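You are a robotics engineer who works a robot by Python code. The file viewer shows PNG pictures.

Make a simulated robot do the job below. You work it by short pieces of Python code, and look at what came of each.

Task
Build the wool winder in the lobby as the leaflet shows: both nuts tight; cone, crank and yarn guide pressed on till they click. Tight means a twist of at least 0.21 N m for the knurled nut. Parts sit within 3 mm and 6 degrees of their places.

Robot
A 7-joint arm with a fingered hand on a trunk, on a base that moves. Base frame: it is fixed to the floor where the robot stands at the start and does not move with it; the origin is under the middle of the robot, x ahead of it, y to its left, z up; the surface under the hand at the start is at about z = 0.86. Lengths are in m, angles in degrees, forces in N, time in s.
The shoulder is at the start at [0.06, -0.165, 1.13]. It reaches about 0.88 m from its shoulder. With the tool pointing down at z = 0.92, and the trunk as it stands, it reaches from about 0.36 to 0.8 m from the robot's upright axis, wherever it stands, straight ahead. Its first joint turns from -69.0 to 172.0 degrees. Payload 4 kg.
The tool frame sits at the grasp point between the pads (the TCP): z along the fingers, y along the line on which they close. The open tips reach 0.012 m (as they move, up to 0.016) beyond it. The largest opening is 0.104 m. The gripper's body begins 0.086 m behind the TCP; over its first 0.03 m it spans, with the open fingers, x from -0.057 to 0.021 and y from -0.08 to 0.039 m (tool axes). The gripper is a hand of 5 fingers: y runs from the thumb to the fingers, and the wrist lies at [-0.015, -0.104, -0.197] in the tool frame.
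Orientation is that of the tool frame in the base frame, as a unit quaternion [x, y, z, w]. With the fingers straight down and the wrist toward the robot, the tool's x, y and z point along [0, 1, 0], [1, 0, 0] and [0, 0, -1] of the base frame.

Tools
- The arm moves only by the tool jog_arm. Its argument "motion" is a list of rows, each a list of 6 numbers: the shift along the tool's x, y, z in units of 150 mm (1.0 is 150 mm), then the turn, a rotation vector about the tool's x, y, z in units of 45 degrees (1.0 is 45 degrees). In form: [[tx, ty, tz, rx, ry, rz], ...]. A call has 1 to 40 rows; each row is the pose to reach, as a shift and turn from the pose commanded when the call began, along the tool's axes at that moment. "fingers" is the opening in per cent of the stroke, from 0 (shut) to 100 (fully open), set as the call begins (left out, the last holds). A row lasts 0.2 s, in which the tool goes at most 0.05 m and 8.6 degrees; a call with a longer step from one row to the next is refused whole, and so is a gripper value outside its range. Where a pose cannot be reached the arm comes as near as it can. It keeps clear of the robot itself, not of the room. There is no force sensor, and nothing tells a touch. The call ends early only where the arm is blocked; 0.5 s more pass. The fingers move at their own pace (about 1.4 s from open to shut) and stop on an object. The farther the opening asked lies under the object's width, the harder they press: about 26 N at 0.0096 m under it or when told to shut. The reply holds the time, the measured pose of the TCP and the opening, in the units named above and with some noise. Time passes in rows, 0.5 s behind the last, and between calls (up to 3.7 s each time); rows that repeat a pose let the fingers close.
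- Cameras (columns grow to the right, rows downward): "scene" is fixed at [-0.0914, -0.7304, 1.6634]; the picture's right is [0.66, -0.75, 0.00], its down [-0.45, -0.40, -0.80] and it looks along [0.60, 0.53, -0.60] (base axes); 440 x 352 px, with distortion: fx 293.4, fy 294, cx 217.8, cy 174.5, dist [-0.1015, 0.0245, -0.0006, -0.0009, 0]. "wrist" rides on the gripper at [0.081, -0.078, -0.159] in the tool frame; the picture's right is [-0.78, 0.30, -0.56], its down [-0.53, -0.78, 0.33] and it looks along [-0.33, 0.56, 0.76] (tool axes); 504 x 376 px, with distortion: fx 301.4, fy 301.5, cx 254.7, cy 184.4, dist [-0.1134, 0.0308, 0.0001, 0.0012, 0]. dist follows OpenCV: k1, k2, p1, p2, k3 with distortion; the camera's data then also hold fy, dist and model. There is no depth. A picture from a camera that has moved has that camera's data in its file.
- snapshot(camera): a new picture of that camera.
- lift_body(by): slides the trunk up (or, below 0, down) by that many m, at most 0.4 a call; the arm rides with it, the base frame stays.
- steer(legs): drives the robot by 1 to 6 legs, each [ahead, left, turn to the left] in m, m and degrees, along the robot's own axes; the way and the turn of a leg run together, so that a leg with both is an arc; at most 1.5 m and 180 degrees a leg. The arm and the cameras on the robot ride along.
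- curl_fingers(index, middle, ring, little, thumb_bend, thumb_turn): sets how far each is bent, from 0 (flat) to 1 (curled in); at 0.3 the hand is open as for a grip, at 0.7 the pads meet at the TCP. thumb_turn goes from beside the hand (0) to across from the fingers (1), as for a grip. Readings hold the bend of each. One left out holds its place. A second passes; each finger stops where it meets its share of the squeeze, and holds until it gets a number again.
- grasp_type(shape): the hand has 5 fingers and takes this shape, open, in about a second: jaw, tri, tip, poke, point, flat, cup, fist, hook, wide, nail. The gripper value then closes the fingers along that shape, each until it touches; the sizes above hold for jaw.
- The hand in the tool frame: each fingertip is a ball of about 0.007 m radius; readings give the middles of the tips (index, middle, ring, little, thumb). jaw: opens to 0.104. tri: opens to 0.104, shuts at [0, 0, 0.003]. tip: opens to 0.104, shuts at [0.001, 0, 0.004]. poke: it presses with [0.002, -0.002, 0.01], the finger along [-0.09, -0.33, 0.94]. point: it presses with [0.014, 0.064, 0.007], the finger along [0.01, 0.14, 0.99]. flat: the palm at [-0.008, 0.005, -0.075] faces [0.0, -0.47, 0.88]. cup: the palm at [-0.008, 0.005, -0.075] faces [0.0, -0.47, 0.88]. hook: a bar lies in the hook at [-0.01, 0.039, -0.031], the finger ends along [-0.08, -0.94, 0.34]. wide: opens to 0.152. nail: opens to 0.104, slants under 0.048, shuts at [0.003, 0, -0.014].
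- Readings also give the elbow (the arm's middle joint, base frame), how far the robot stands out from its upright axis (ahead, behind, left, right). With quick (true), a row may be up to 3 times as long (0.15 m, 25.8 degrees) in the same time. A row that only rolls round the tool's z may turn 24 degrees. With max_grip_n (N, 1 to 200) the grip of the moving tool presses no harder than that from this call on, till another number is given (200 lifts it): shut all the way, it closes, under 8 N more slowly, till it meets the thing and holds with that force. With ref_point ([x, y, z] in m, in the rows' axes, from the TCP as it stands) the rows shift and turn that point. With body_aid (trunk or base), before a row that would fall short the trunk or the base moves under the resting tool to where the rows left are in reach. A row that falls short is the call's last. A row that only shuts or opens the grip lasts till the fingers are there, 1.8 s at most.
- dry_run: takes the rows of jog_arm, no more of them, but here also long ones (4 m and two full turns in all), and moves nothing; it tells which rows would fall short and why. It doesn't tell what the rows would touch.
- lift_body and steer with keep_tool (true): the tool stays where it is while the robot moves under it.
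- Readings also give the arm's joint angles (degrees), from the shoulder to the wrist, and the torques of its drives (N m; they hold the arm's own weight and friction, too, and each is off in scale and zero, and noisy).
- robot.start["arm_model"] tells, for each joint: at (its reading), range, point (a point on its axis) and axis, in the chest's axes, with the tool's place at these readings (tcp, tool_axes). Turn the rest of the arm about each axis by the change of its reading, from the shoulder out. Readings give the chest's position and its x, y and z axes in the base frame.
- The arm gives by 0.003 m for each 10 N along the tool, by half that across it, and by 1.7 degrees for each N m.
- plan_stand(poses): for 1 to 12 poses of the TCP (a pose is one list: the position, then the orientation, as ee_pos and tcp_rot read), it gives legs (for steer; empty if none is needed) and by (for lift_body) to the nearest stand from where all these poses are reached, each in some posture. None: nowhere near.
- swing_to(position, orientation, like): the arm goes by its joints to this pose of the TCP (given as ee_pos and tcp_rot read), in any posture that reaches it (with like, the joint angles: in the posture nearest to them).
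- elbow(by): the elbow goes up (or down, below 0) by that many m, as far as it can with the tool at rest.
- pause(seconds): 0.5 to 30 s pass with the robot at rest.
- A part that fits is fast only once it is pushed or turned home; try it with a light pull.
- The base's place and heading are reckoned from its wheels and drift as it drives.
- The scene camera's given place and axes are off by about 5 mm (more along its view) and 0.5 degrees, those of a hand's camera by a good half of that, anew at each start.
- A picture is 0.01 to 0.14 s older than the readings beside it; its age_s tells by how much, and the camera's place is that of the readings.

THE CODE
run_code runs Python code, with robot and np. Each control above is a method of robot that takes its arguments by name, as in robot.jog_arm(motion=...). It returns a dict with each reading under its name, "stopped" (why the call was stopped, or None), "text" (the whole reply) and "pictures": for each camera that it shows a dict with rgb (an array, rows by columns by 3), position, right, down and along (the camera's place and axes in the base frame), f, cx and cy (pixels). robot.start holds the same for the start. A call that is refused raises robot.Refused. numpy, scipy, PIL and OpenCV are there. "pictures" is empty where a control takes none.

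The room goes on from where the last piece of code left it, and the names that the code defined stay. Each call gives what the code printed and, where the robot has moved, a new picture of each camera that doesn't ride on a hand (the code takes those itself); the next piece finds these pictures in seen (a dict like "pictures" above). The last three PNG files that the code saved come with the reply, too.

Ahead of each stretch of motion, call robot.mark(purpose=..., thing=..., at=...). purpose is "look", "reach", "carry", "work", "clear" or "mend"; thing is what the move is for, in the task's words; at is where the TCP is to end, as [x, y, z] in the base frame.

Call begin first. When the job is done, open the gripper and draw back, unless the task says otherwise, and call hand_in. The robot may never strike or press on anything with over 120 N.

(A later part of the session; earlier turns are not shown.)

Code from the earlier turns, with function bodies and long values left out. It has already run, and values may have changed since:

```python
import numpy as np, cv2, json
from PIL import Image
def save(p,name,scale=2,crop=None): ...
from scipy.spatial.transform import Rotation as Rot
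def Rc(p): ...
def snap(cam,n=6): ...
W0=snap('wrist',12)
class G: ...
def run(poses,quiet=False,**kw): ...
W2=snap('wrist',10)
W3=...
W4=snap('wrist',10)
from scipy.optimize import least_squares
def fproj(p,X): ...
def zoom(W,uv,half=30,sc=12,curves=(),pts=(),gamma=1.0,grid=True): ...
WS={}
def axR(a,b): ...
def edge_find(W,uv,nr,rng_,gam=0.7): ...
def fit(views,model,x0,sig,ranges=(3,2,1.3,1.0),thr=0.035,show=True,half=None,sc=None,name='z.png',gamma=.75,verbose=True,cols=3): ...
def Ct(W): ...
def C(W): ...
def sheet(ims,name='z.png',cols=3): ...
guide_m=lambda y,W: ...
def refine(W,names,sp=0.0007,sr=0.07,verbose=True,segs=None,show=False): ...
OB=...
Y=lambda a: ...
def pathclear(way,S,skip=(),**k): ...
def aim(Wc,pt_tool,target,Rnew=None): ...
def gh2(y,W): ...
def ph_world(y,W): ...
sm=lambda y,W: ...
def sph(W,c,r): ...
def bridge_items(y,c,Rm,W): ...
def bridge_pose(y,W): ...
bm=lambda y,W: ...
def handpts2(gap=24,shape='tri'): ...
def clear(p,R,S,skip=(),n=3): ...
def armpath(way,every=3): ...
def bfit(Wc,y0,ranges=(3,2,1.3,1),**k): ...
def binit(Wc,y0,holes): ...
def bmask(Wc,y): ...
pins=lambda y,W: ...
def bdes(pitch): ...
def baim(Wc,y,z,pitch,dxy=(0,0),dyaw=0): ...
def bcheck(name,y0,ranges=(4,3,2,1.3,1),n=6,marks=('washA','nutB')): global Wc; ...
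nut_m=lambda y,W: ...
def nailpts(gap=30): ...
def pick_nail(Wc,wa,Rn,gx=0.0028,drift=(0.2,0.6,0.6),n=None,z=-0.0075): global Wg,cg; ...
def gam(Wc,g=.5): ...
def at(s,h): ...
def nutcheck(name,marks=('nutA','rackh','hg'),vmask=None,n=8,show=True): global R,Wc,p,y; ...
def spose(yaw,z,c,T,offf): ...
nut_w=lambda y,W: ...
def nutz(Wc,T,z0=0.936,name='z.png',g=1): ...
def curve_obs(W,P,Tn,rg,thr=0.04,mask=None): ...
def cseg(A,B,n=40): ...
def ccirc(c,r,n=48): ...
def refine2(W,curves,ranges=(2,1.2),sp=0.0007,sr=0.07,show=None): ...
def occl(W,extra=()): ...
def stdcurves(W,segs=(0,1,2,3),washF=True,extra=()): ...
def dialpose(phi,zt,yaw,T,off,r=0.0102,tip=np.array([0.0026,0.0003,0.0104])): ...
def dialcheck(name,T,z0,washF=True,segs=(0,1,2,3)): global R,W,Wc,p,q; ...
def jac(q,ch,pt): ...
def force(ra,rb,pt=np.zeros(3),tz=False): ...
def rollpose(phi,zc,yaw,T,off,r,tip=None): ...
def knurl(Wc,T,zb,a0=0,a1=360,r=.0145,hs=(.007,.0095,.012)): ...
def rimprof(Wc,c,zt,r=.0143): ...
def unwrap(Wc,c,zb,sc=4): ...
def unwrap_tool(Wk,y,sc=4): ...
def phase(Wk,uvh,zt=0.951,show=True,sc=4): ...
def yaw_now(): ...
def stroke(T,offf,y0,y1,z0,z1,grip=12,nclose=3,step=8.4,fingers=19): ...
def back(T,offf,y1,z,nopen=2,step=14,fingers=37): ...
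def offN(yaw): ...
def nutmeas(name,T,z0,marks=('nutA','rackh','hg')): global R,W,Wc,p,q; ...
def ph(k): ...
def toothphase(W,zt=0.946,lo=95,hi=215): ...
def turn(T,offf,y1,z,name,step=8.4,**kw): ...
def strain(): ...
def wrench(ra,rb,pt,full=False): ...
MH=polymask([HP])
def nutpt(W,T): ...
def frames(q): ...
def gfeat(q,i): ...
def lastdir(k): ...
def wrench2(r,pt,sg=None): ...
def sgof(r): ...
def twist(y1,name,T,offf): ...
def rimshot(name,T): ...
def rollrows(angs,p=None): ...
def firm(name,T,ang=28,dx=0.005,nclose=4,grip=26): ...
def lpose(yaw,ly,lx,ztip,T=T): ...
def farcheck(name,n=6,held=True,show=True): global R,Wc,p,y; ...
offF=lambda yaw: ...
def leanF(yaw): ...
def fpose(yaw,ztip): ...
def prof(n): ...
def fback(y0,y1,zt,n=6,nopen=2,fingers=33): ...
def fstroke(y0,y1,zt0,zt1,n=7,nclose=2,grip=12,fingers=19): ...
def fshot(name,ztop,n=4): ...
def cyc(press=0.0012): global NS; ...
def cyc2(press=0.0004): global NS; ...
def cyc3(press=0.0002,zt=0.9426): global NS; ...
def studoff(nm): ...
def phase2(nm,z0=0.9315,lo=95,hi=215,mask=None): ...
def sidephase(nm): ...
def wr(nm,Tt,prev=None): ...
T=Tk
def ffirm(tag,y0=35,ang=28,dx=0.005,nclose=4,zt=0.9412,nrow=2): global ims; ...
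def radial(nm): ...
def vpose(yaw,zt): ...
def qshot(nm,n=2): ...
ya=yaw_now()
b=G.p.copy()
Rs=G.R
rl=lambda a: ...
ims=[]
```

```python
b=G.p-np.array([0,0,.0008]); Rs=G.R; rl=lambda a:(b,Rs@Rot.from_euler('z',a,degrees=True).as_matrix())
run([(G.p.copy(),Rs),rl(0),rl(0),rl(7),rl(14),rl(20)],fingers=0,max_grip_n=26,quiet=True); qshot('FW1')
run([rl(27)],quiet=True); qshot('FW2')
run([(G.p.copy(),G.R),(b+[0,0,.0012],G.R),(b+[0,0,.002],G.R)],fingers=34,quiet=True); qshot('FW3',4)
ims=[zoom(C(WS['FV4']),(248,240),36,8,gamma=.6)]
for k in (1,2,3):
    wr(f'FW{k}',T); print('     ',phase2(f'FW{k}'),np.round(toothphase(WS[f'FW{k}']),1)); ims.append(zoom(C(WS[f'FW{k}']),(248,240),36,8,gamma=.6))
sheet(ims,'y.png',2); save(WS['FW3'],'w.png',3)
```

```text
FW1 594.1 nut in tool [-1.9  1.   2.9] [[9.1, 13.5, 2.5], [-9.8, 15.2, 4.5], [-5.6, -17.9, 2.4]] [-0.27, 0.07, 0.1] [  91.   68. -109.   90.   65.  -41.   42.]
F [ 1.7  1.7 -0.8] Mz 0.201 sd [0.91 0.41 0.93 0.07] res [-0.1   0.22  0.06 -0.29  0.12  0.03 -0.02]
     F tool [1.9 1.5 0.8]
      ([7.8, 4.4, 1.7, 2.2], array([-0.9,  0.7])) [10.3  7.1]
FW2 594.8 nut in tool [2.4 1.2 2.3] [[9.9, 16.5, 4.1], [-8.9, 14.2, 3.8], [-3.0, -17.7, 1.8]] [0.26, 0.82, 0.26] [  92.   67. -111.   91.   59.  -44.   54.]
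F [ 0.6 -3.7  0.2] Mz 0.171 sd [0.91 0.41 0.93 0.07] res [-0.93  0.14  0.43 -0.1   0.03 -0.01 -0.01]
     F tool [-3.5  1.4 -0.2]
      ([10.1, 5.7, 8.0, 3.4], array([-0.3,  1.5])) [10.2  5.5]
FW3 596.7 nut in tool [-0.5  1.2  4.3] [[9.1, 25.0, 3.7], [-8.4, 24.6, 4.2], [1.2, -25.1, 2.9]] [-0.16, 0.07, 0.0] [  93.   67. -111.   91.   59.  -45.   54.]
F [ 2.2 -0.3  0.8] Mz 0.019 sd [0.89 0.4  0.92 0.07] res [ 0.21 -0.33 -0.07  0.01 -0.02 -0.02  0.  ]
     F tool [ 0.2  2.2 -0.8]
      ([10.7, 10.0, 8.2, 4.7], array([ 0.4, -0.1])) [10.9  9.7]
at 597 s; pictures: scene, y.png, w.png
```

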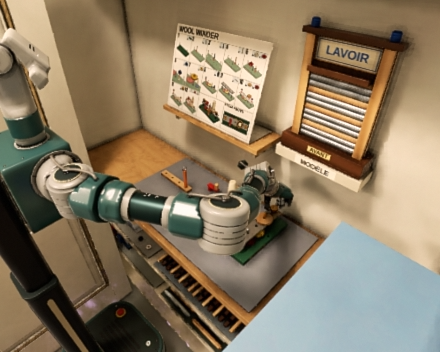

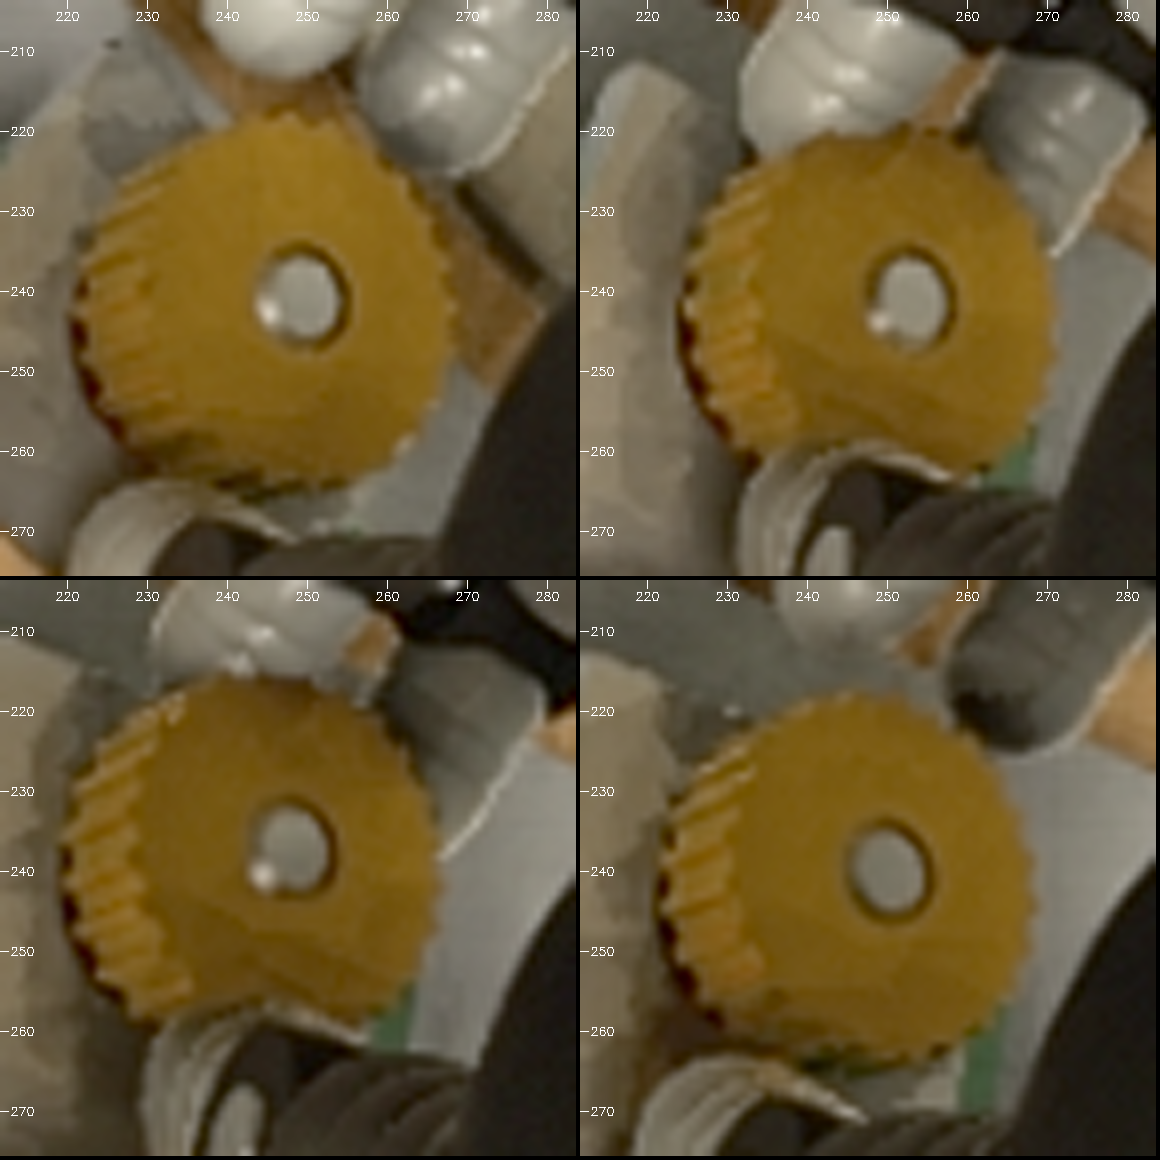

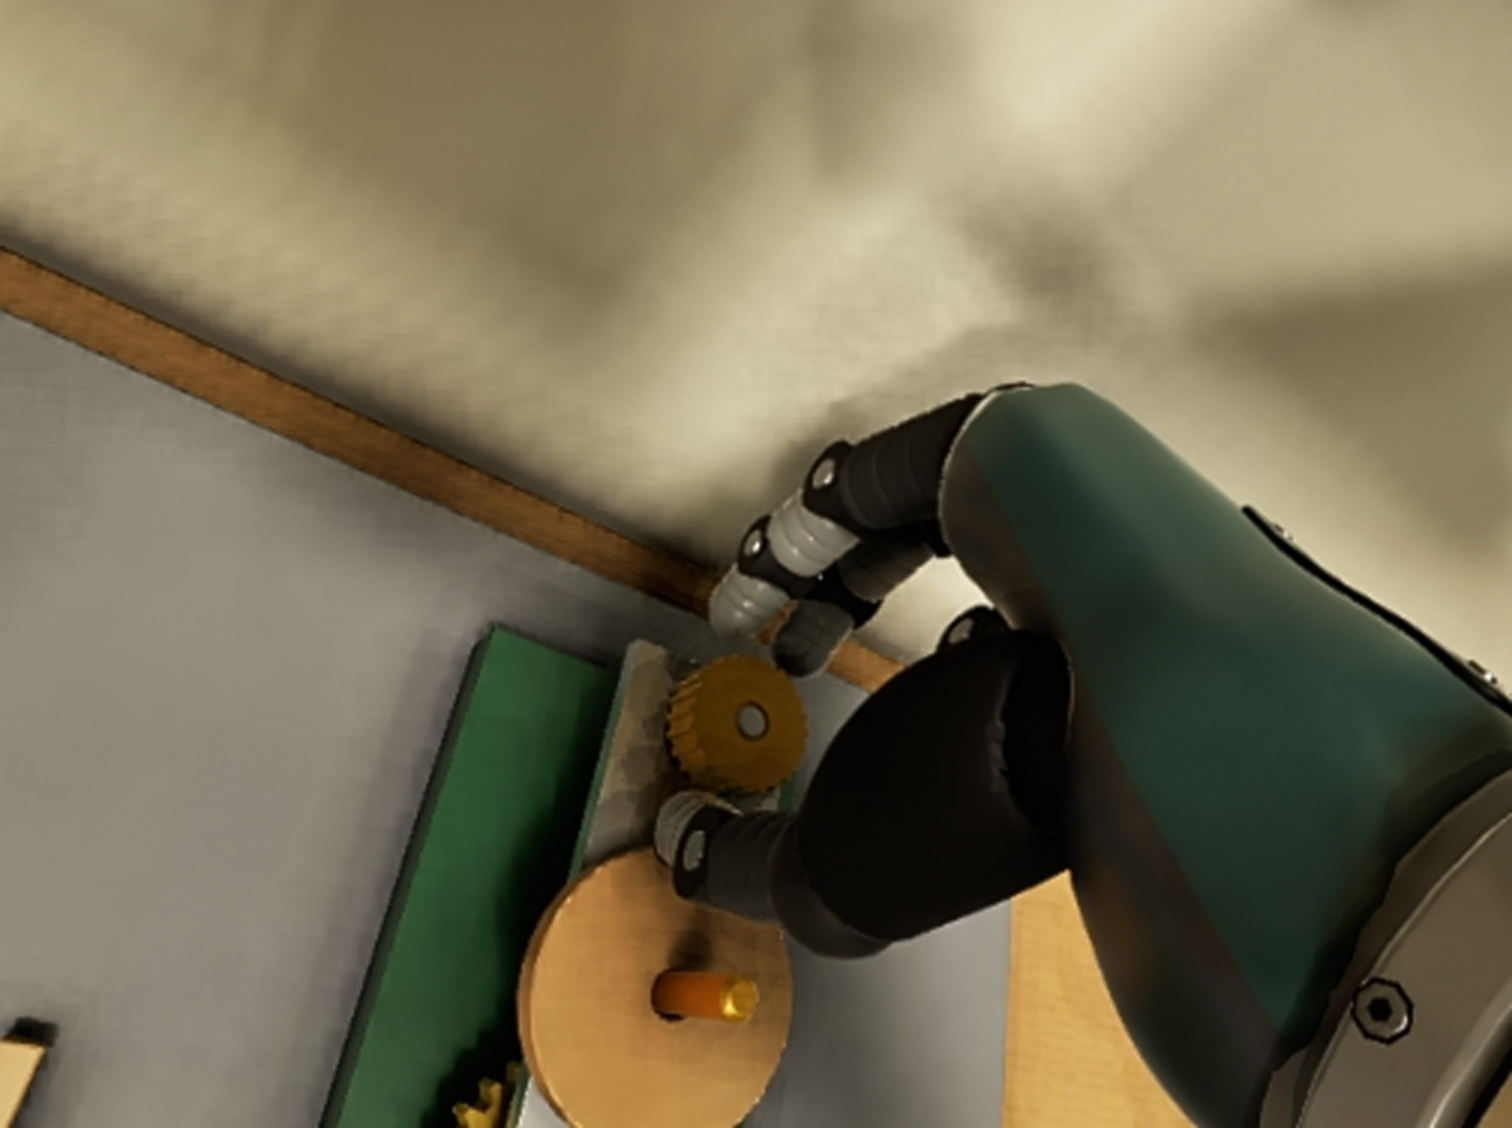

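```python
OB['nutF']=((0.6053,-0.3817),0.015,0.9465)
print(list(WS.keys())[:40])
import os; print([f for f in os.listdir('.') if f.endswith('.png')])
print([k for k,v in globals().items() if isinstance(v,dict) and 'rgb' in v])
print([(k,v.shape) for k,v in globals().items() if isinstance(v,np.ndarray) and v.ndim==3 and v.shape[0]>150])
```

```text
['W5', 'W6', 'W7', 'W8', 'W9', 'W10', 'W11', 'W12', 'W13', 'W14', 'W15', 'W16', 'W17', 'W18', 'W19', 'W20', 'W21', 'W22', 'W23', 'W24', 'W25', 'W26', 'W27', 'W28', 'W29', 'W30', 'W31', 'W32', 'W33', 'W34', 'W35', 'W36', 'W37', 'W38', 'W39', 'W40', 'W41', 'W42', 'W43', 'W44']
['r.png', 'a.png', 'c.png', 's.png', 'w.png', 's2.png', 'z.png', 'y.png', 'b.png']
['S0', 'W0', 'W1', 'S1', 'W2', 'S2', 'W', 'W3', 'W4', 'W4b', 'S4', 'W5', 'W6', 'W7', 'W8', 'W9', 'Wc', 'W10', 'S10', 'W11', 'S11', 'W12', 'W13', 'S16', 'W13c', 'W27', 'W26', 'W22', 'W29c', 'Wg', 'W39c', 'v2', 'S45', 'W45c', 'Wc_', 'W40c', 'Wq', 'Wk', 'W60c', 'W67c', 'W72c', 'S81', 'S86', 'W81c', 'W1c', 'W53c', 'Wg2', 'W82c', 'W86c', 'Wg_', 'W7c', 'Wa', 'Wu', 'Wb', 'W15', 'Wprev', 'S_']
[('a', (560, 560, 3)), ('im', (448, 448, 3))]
at 597 s; pictures: none, as the robot has not moved
```

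```python
ims=[]
for k in ['W0','W1','W2','W3','W4','W4b']:
    im=globals()[k]['rgb'].copy(); cv2.putText(im,k,(5,20),0,.6,(255,0,0),2); ims.append(im)
sheet(ims,'y.png',3)
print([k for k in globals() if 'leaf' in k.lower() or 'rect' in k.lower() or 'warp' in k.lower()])
```

```text
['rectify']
at 597 s; pictures: y.png
```

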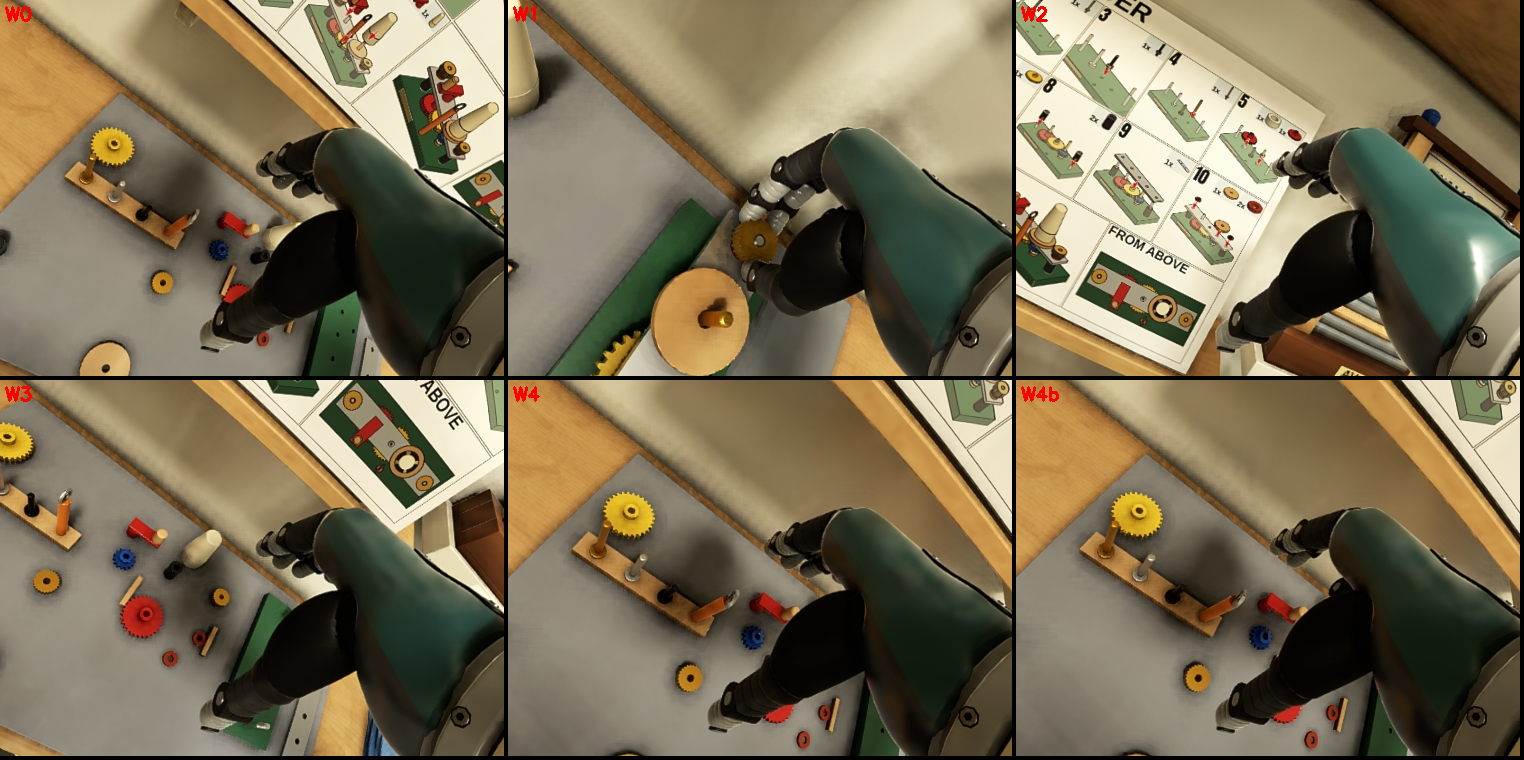

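```python
def rotcrop(im,c,half,ang,sc):
    M=cv2.getRotationMatrix2D(c,ang,sc); M[:,2]+=np.array([half*sc,half*sc])-np.array(c)
    return cv2.warpAffine(im,M,(2*half*sc,2*half*sc),flags=cv2.INTER_LANCZOS4)
a=rotcrop(W0['rgb'],(420,75),105,48,6); Image.fromarray(a).save('a.png')
b_=rotcrop(W3['rgb'],(385,62),80,45,7); c_=rotcrop(W2['rgb'],(130,300),80,25,7); sheet([b_,c_],'b.png',2)
S_=snap('scene',24); save(S_,'s.png',12,crop=(160,70,270,150))
```

```text
at 597 s; pictures: a.png, b.png, s.png
```

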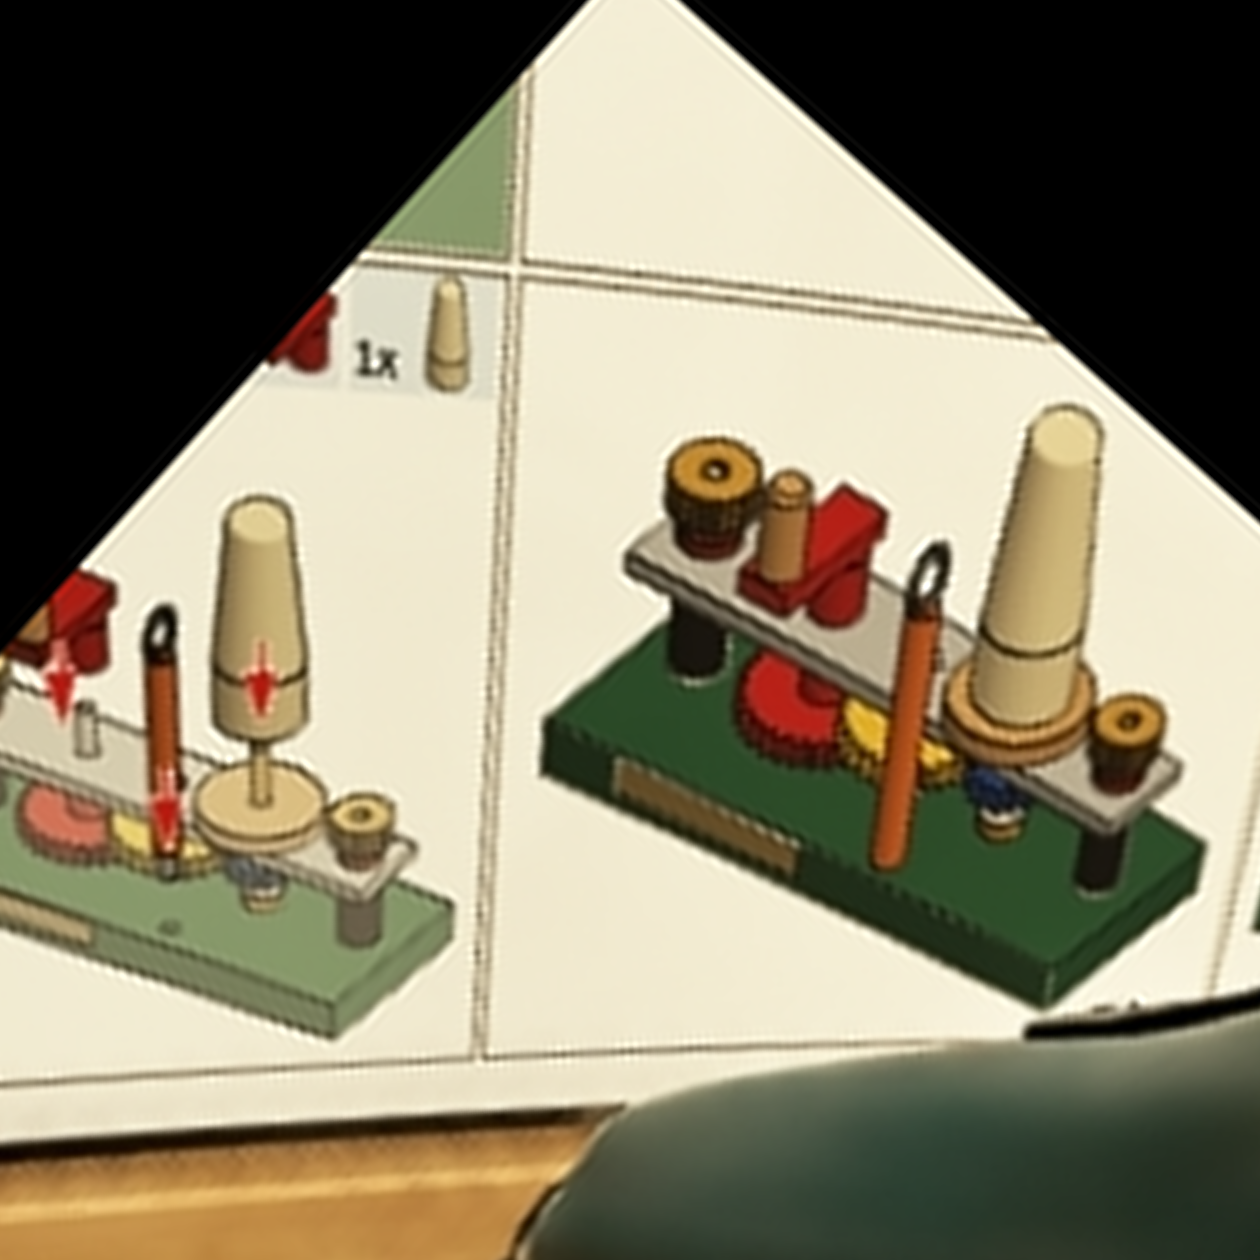

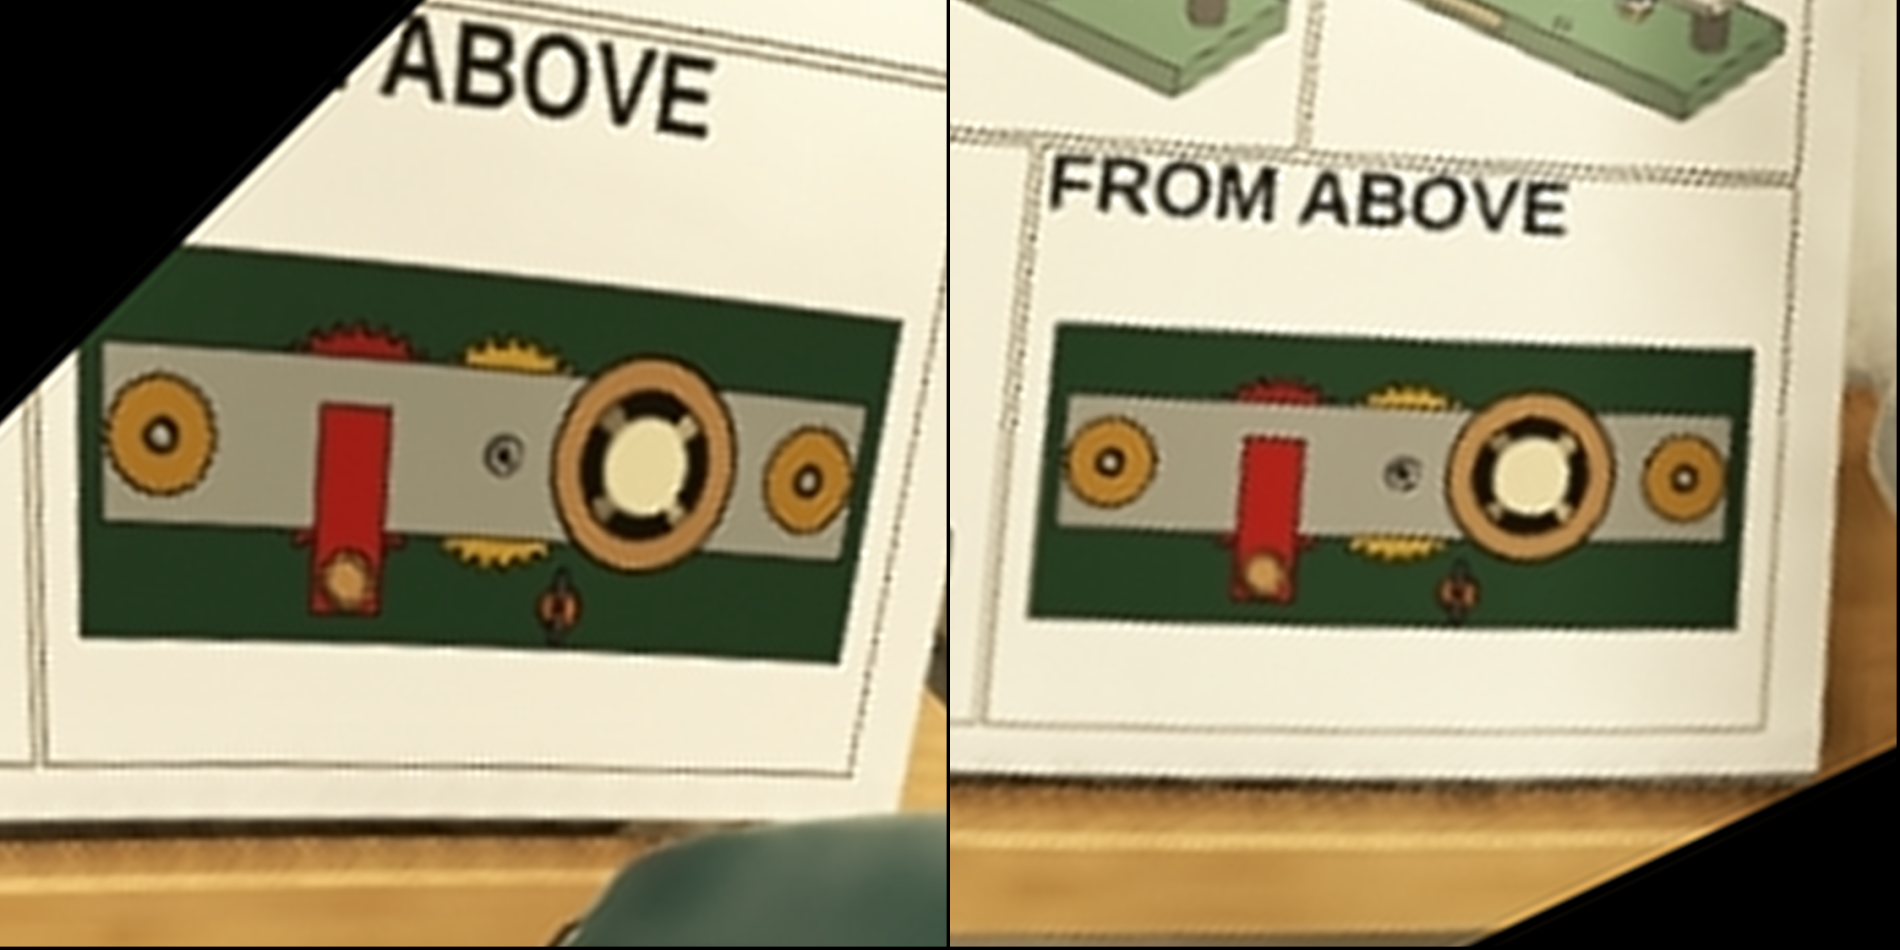

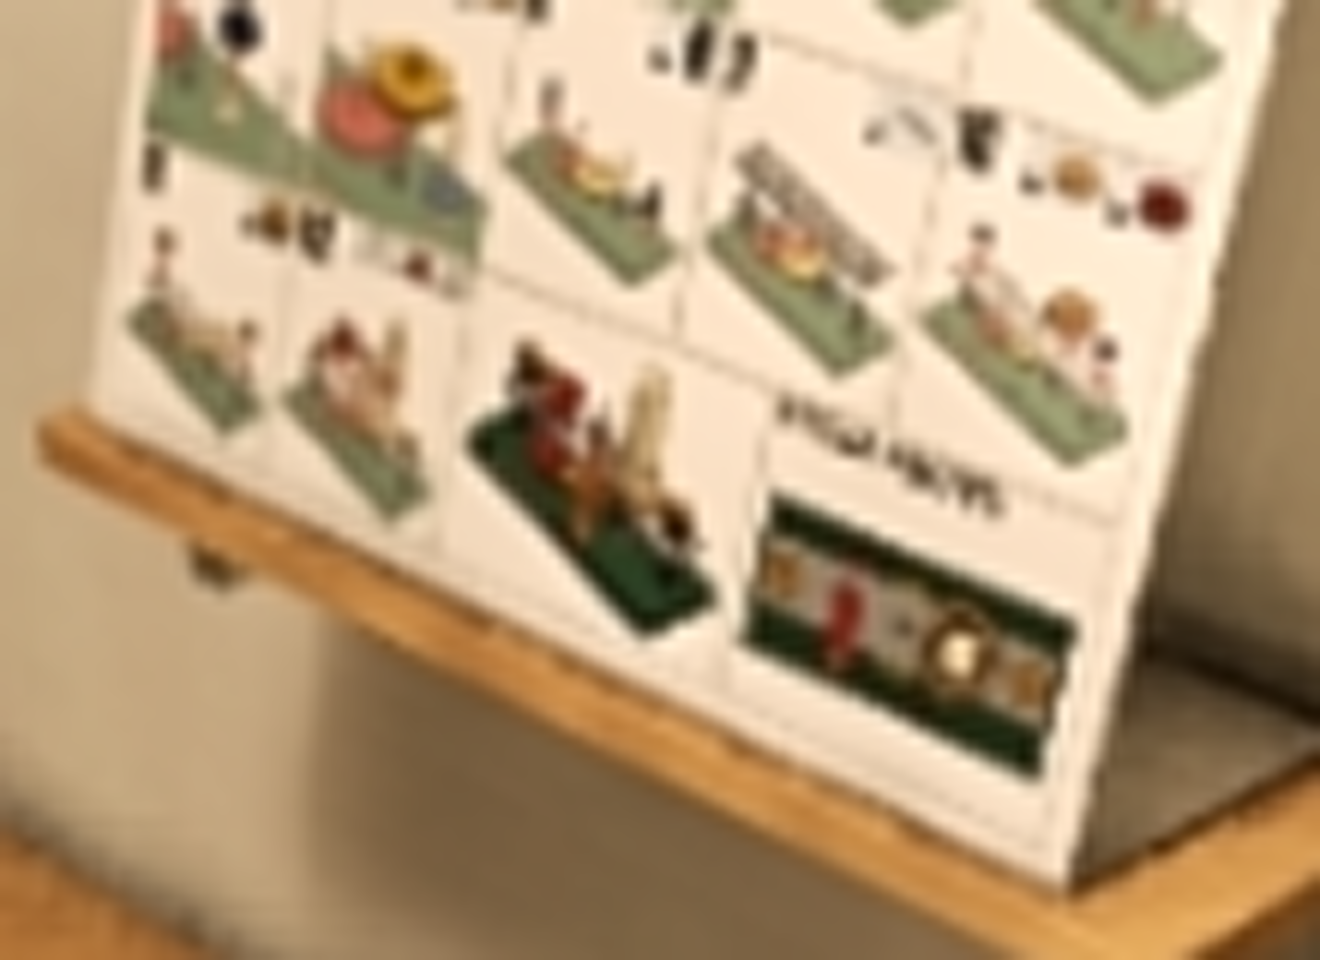

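```python
g0=np.array([0.5257,-0.0088,0.975]); c=[]
for k,W in WS.items():
    Wk=C(W); d=g0-Wk['position']; 
    if d@Wk['along']<0.05: continue
    uv=fproj(Wk,g0)[0]; cz=(d@Rc(Wk)); 
    if abs(cz[0]/cz[2])>.9 or abs(cz[1]/cz[2])>.7: continue
    if 15<uv[0]<490 and 15<uv[1]<360 and MH[int(uv[1]),int(uv[0])]==0: c.append((round(np.linalg.norm(d),3),k,round(np.degrees(np.arctan2(d[1],d[0]))),round(np.degrees(np.arcsin(d[2]/np.linalg.norm(d))))))
print(sorted(c)[:50])
```

```text
[(np.float64(0.15), 'NA_2', -33, -26), (np.float64(0.157), 'W28', -27, -40), (np.float64(0.157), 'W29', -26, -40), (np.float64(0.161), 'NA_3', -34, -32), (np.float64(0.164), 'NA_1', -35, -34), (np.float64(0.304), 'D_3', -2, -12), (np.float64(0.305), 'D_2', -2, -13), (np.float64(0.308), 'D_4', -2, -16), (np.float64(0.31), 'D_1', -3, -17), (np.float64(0.328), 'W83', -56, -14), (np.float64(0.332), 'W82', -56, -18), (np.float64(0.492), 'NB_s7', 64, -16), (np.float64(0.492), 'NB_s8', 64, -15), (np.float64(0.492), 'NB_s9', 64, -15), (np.float64(0.493), 'NB_s3', 64, -16), (np.float64(0.493), 'NB_s4', 64, -16), (np.float64(0.493), 'NB_s6', 64, -15), (np.float64(0.494), 'NB_18', 64, -16), (np.float64(0.494), 'NB_5', 64, -17), (np.float64(0.494), 'NB_s5', 64, -15), (np.float64(0.495), 'NB_20', 64, -16), (np.float64(0.495), 'NB_4', 64, -17)]
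at 597 s; pictures: none, as the robot has not moved
```

```python
VG=[refine(dict(WS[k],mask=None),['rackh']) if False else C(WS[k]) for k in ('NA_1','NA_2','NA_3','W28','W29')]
for v in VG: v['mask']=MH
gd=fit(VG,guide_m,dict(x=.5257,y=-.0088,z=.8835,a=0.,b=0.,r=.0065,L=.0835),dict(x=.002,y=.002,a=.03,b=.03,r=.0005,L=.002),sc=5,name='y.png')
def ringpts(c,Rm,psi,R_,n=48):
    a=np.linspace(0,2*np.pi,n+1); u=np.array([np.cos(psi),np.sin(psi),0]); return np.array(c)+(np.outer(np.cos(a),u)*R_+np.outer(np.sin(a),[0,0,1.])*R_)@Rm.T
top=np.array([gd['x'],gd['y'],gd['z']])+axR(gd['a'],gd['b'])[:,2]*gd['L']; print(top)
ims=[]
for v in VG[:4]+[C(W0),C(W4)]:
    cc=top+[0,0,.009]; uv=fproj(v,cc)[0]
    ims.append(zoom(v,uv,26,11,[(ringpts(cc,np.eye(3),0,.009),(0,255,255))],gamma=.7))
sheet(ims,'z.png')
```

```text
x=525.52(0.08) y=-9.29(0.07) a=0.13(2.45) b=5.88(3.67) r=6.24(0.03) L=85.03(0.25) n [79, 88, 75, 30, 56] rms 0.47
[ 0.526  -0.0093  0.9685]
at 597 s; pictures: y.png, z.png
```

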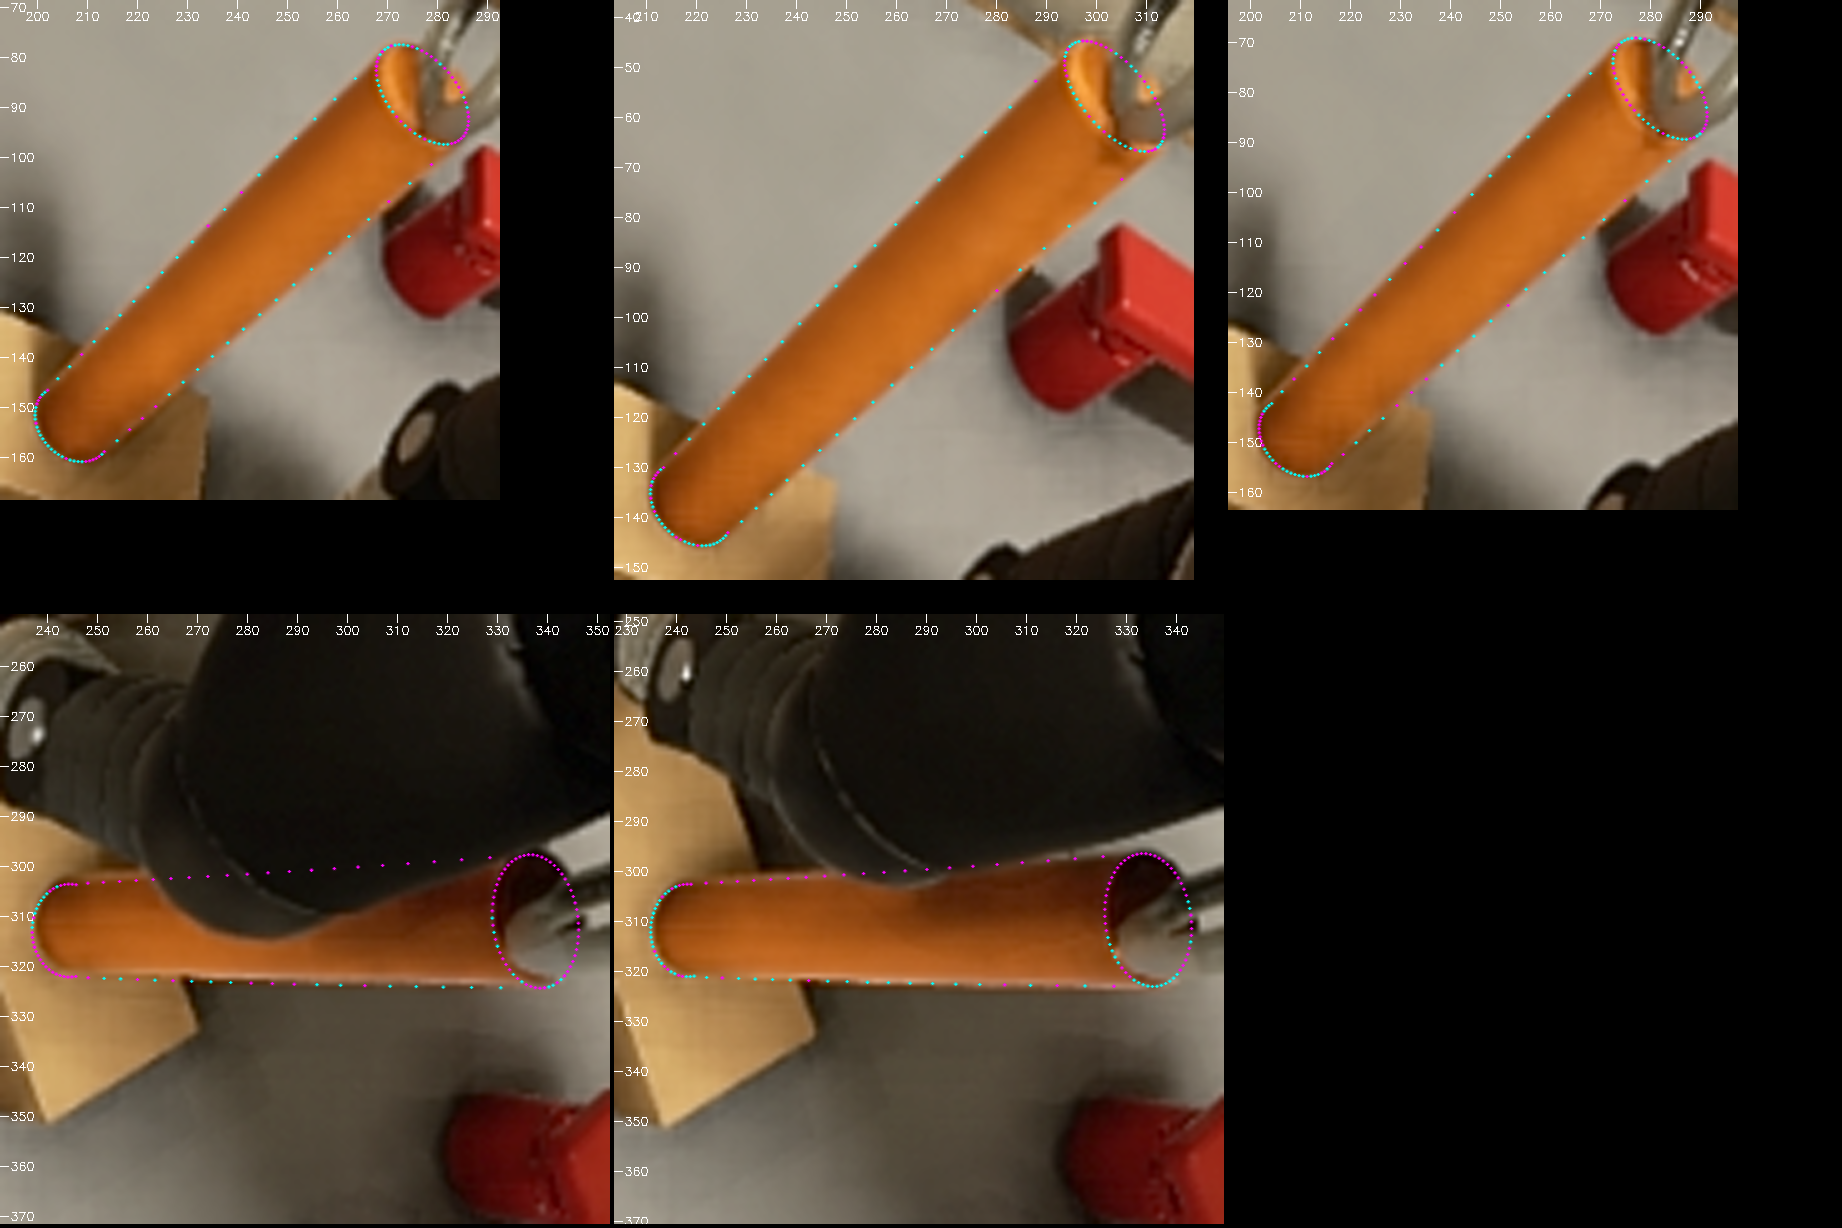

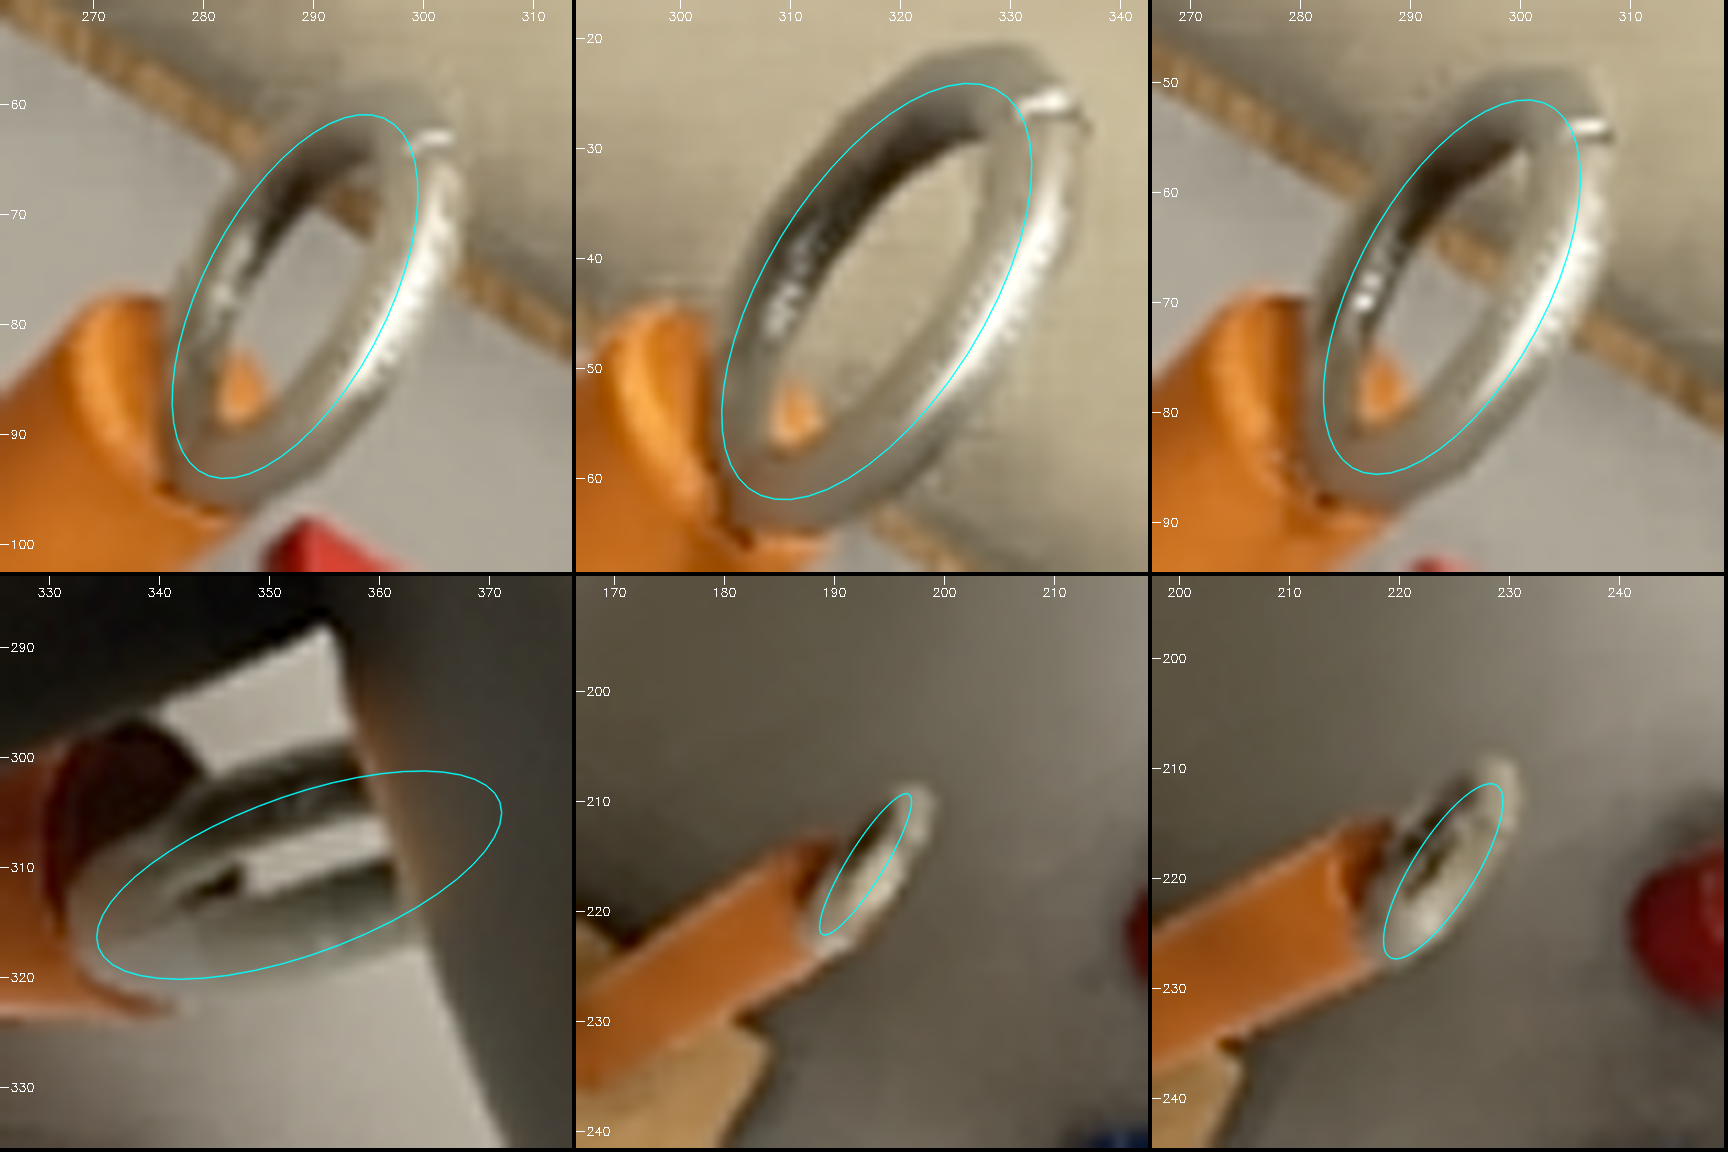

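```python
def fit2(views,ptsf,x0,sig,ranges=(3,2,1.3,1.0),thr=0.035,name='z.png',gamma=.75,cols=3,verbose=True,half=None):
    keys=list(sig); sg=np.array([sig[k] for k in keys]); b0=np.array([x0[k] for k in keys],float); z=np.zeros(len(keys))
    def mk(z): y=dict(x0); y.update(zip(keys,b0+z*sg)); return y
    for rg in ranges:
        y=mk(z); obs=[]
        for W in views:
            P,Tn,V=ptsf(y,W); uv=fproj(W,P); tg=fproj(W,P+Tn*1e-4)-uv; tg/=np.linalg.norm(tg,axis=1,keepdims=True)+1e-12; nr=np.c_[-tg[:,1],tg[:,0]]
            V=V&(uv[:,0]>2)&(uv[:,0]<501)&(uv[:,1]>2)&(uv[:,1]<373); mk_=W.get('mask')
            if mk_ is not None: V&=mk_[np.clip(uv[:,1].round().astype(int),0,375),np.clip(uv[:,0].round().astype(int),0,503)]==0
            idx=np.where(V)[0]
            if len(idx)==0: obs.append((idx,uv[idx],nr[idx],np.zeros(0))); continue
            d,gs=edge_find(W,uv[idx],nr[idx],rg); ok=gs>thr; i2=idx[ok]
            obs.append((i2,uv[i2]+nr[i2]*d[ok,None],nr[i2],np.sqrt(np.minimum(gs[ok]/0.12,1))))
        def res(z):
            y=mk(z); o=[z]
            for W,(i,q,nr,w) in zip(views,obs):
                if len(i)==0: continue
                e=((fproj(W,ptsf(y,W)[0][i])-q)*nr).sum(1)/(0.3*max(1,rg/1.5)); e2=e*e+1e-12
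                o.append(w*e*np.sqrt(np.log1p(e2)/e2)*0.6)
            return np.concatenate(o)
        so=least_squares(res,z,method='lm',max_nfev=400); z=so.x
    y=mk(z); sd=np.sqrt(np.diag(np.linalg.inv(so.jac.T@so.jac)))*sg
    if verbose: print(' '.join(f'{k}={y[k]*1e3:.2f}({s*1e3:.2f})' for k,s in zip(keys,sd)),'n',[len(o[0]) for o in obs],'rms',np.sqrt(np.mean(so.fun[len(z):]**2)).round(2))
    ims=[]
    if name:
        for W,ob in zip(views,obs):
            P,Tn,V=ptsf(y,W); uv=fproj(W,P)
            if not V.any(): continue
            ce=(uv[V].min(0)+uv[V].max(0))/2; h=half or int((uv[V].max(0)-uv[V].min(0)).max()/2+7); s_=max(2,int((900 if len(views)==1 else 600)/(2*h)))
            im=zoom(W,ce,h,s_,gamma=gamma); o0=np.round(ce)-h; used=np.zeros(len(P),bool); used[ob[0]]=True
            for q,u in zip(uv[V],used[V]):
                a=(q-o0+.5)*s_-.5; cv2.circle(im,(int(round(a[0]*16)),int(round(a[1]*16))),18,(0,255,255) if u else (255,0,255),-1,cv2.LINE_AA,4)
            ims.append(im)
        sheet(ims,name,cols)
    return y
def torus(cam,c,Rm,psi,R_,r_,n=48,low=-0.7):
    a=np.linspace(0,2*np.pi,n,endpoint=False); u=Rm@np.array([np.cos(psi),np.sin(psi),0]); w=Rm[:,2]
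    Cc=c+np.outer(np.cos(a),u)*R_+np.outer(np.sin(a),w)*R_; Tn=-np.outer(np.sin(a),u)+np.outer(np.cos(a),w)
    v=Cc-cam; v/=np.linalg.norm(v,axis=1,keepdims=True); nn=np.cross(Tn,v); nn/=np.linalg.norm(nn,axis=1,keepdims=True)
    P=np.vstack([Cc+nn*r_,Cc-nn*r_]); d=P-cam; d/=np.linalg.norm(d,axis=1,keepdims=True)
    rel_=Cc[None]-cam; dist=np.linalg.norm(rel_-(rel_*d[:,None]).sum(2,keepdims=True)*d[:,None],axis=2)
    return P,np.vstack([Tn,Tn]),(dist.min(1)>r_*.97)&np.tile(np.sin(a)>low,2)
ring_w=lambda y,W:torus(W['position'],np.array([y['x'],y['y'],y['z']]),np.eye(3),y['psi'],y['R'],y['r'])
rg_=fit2(VG[:5]+[dict(C(W4),mask=MH)],ring_w,dict(x=.526,y=-.0093,z=.9775,psi=-.06,R=.0085,r=.002),dict(x=.0005,y=.0005,z=.001,psi=.15,R=.001,r=.0005),ranges=(2,1.5,1.2,1),name='y.png',thr=.025)
print(np.degrees(rg_['psi']))
```

```text
x=525.74(0.26) y=-9.25(0.17) z=977.73(0.21) psi=-57.86(9.10) R=8.74(0.10) r=1.86(0.03) n [41, 48, 45, 3, 21, 10] rms 0.5
-3.3149288551316674
at 597 s; pictures: y.png
```

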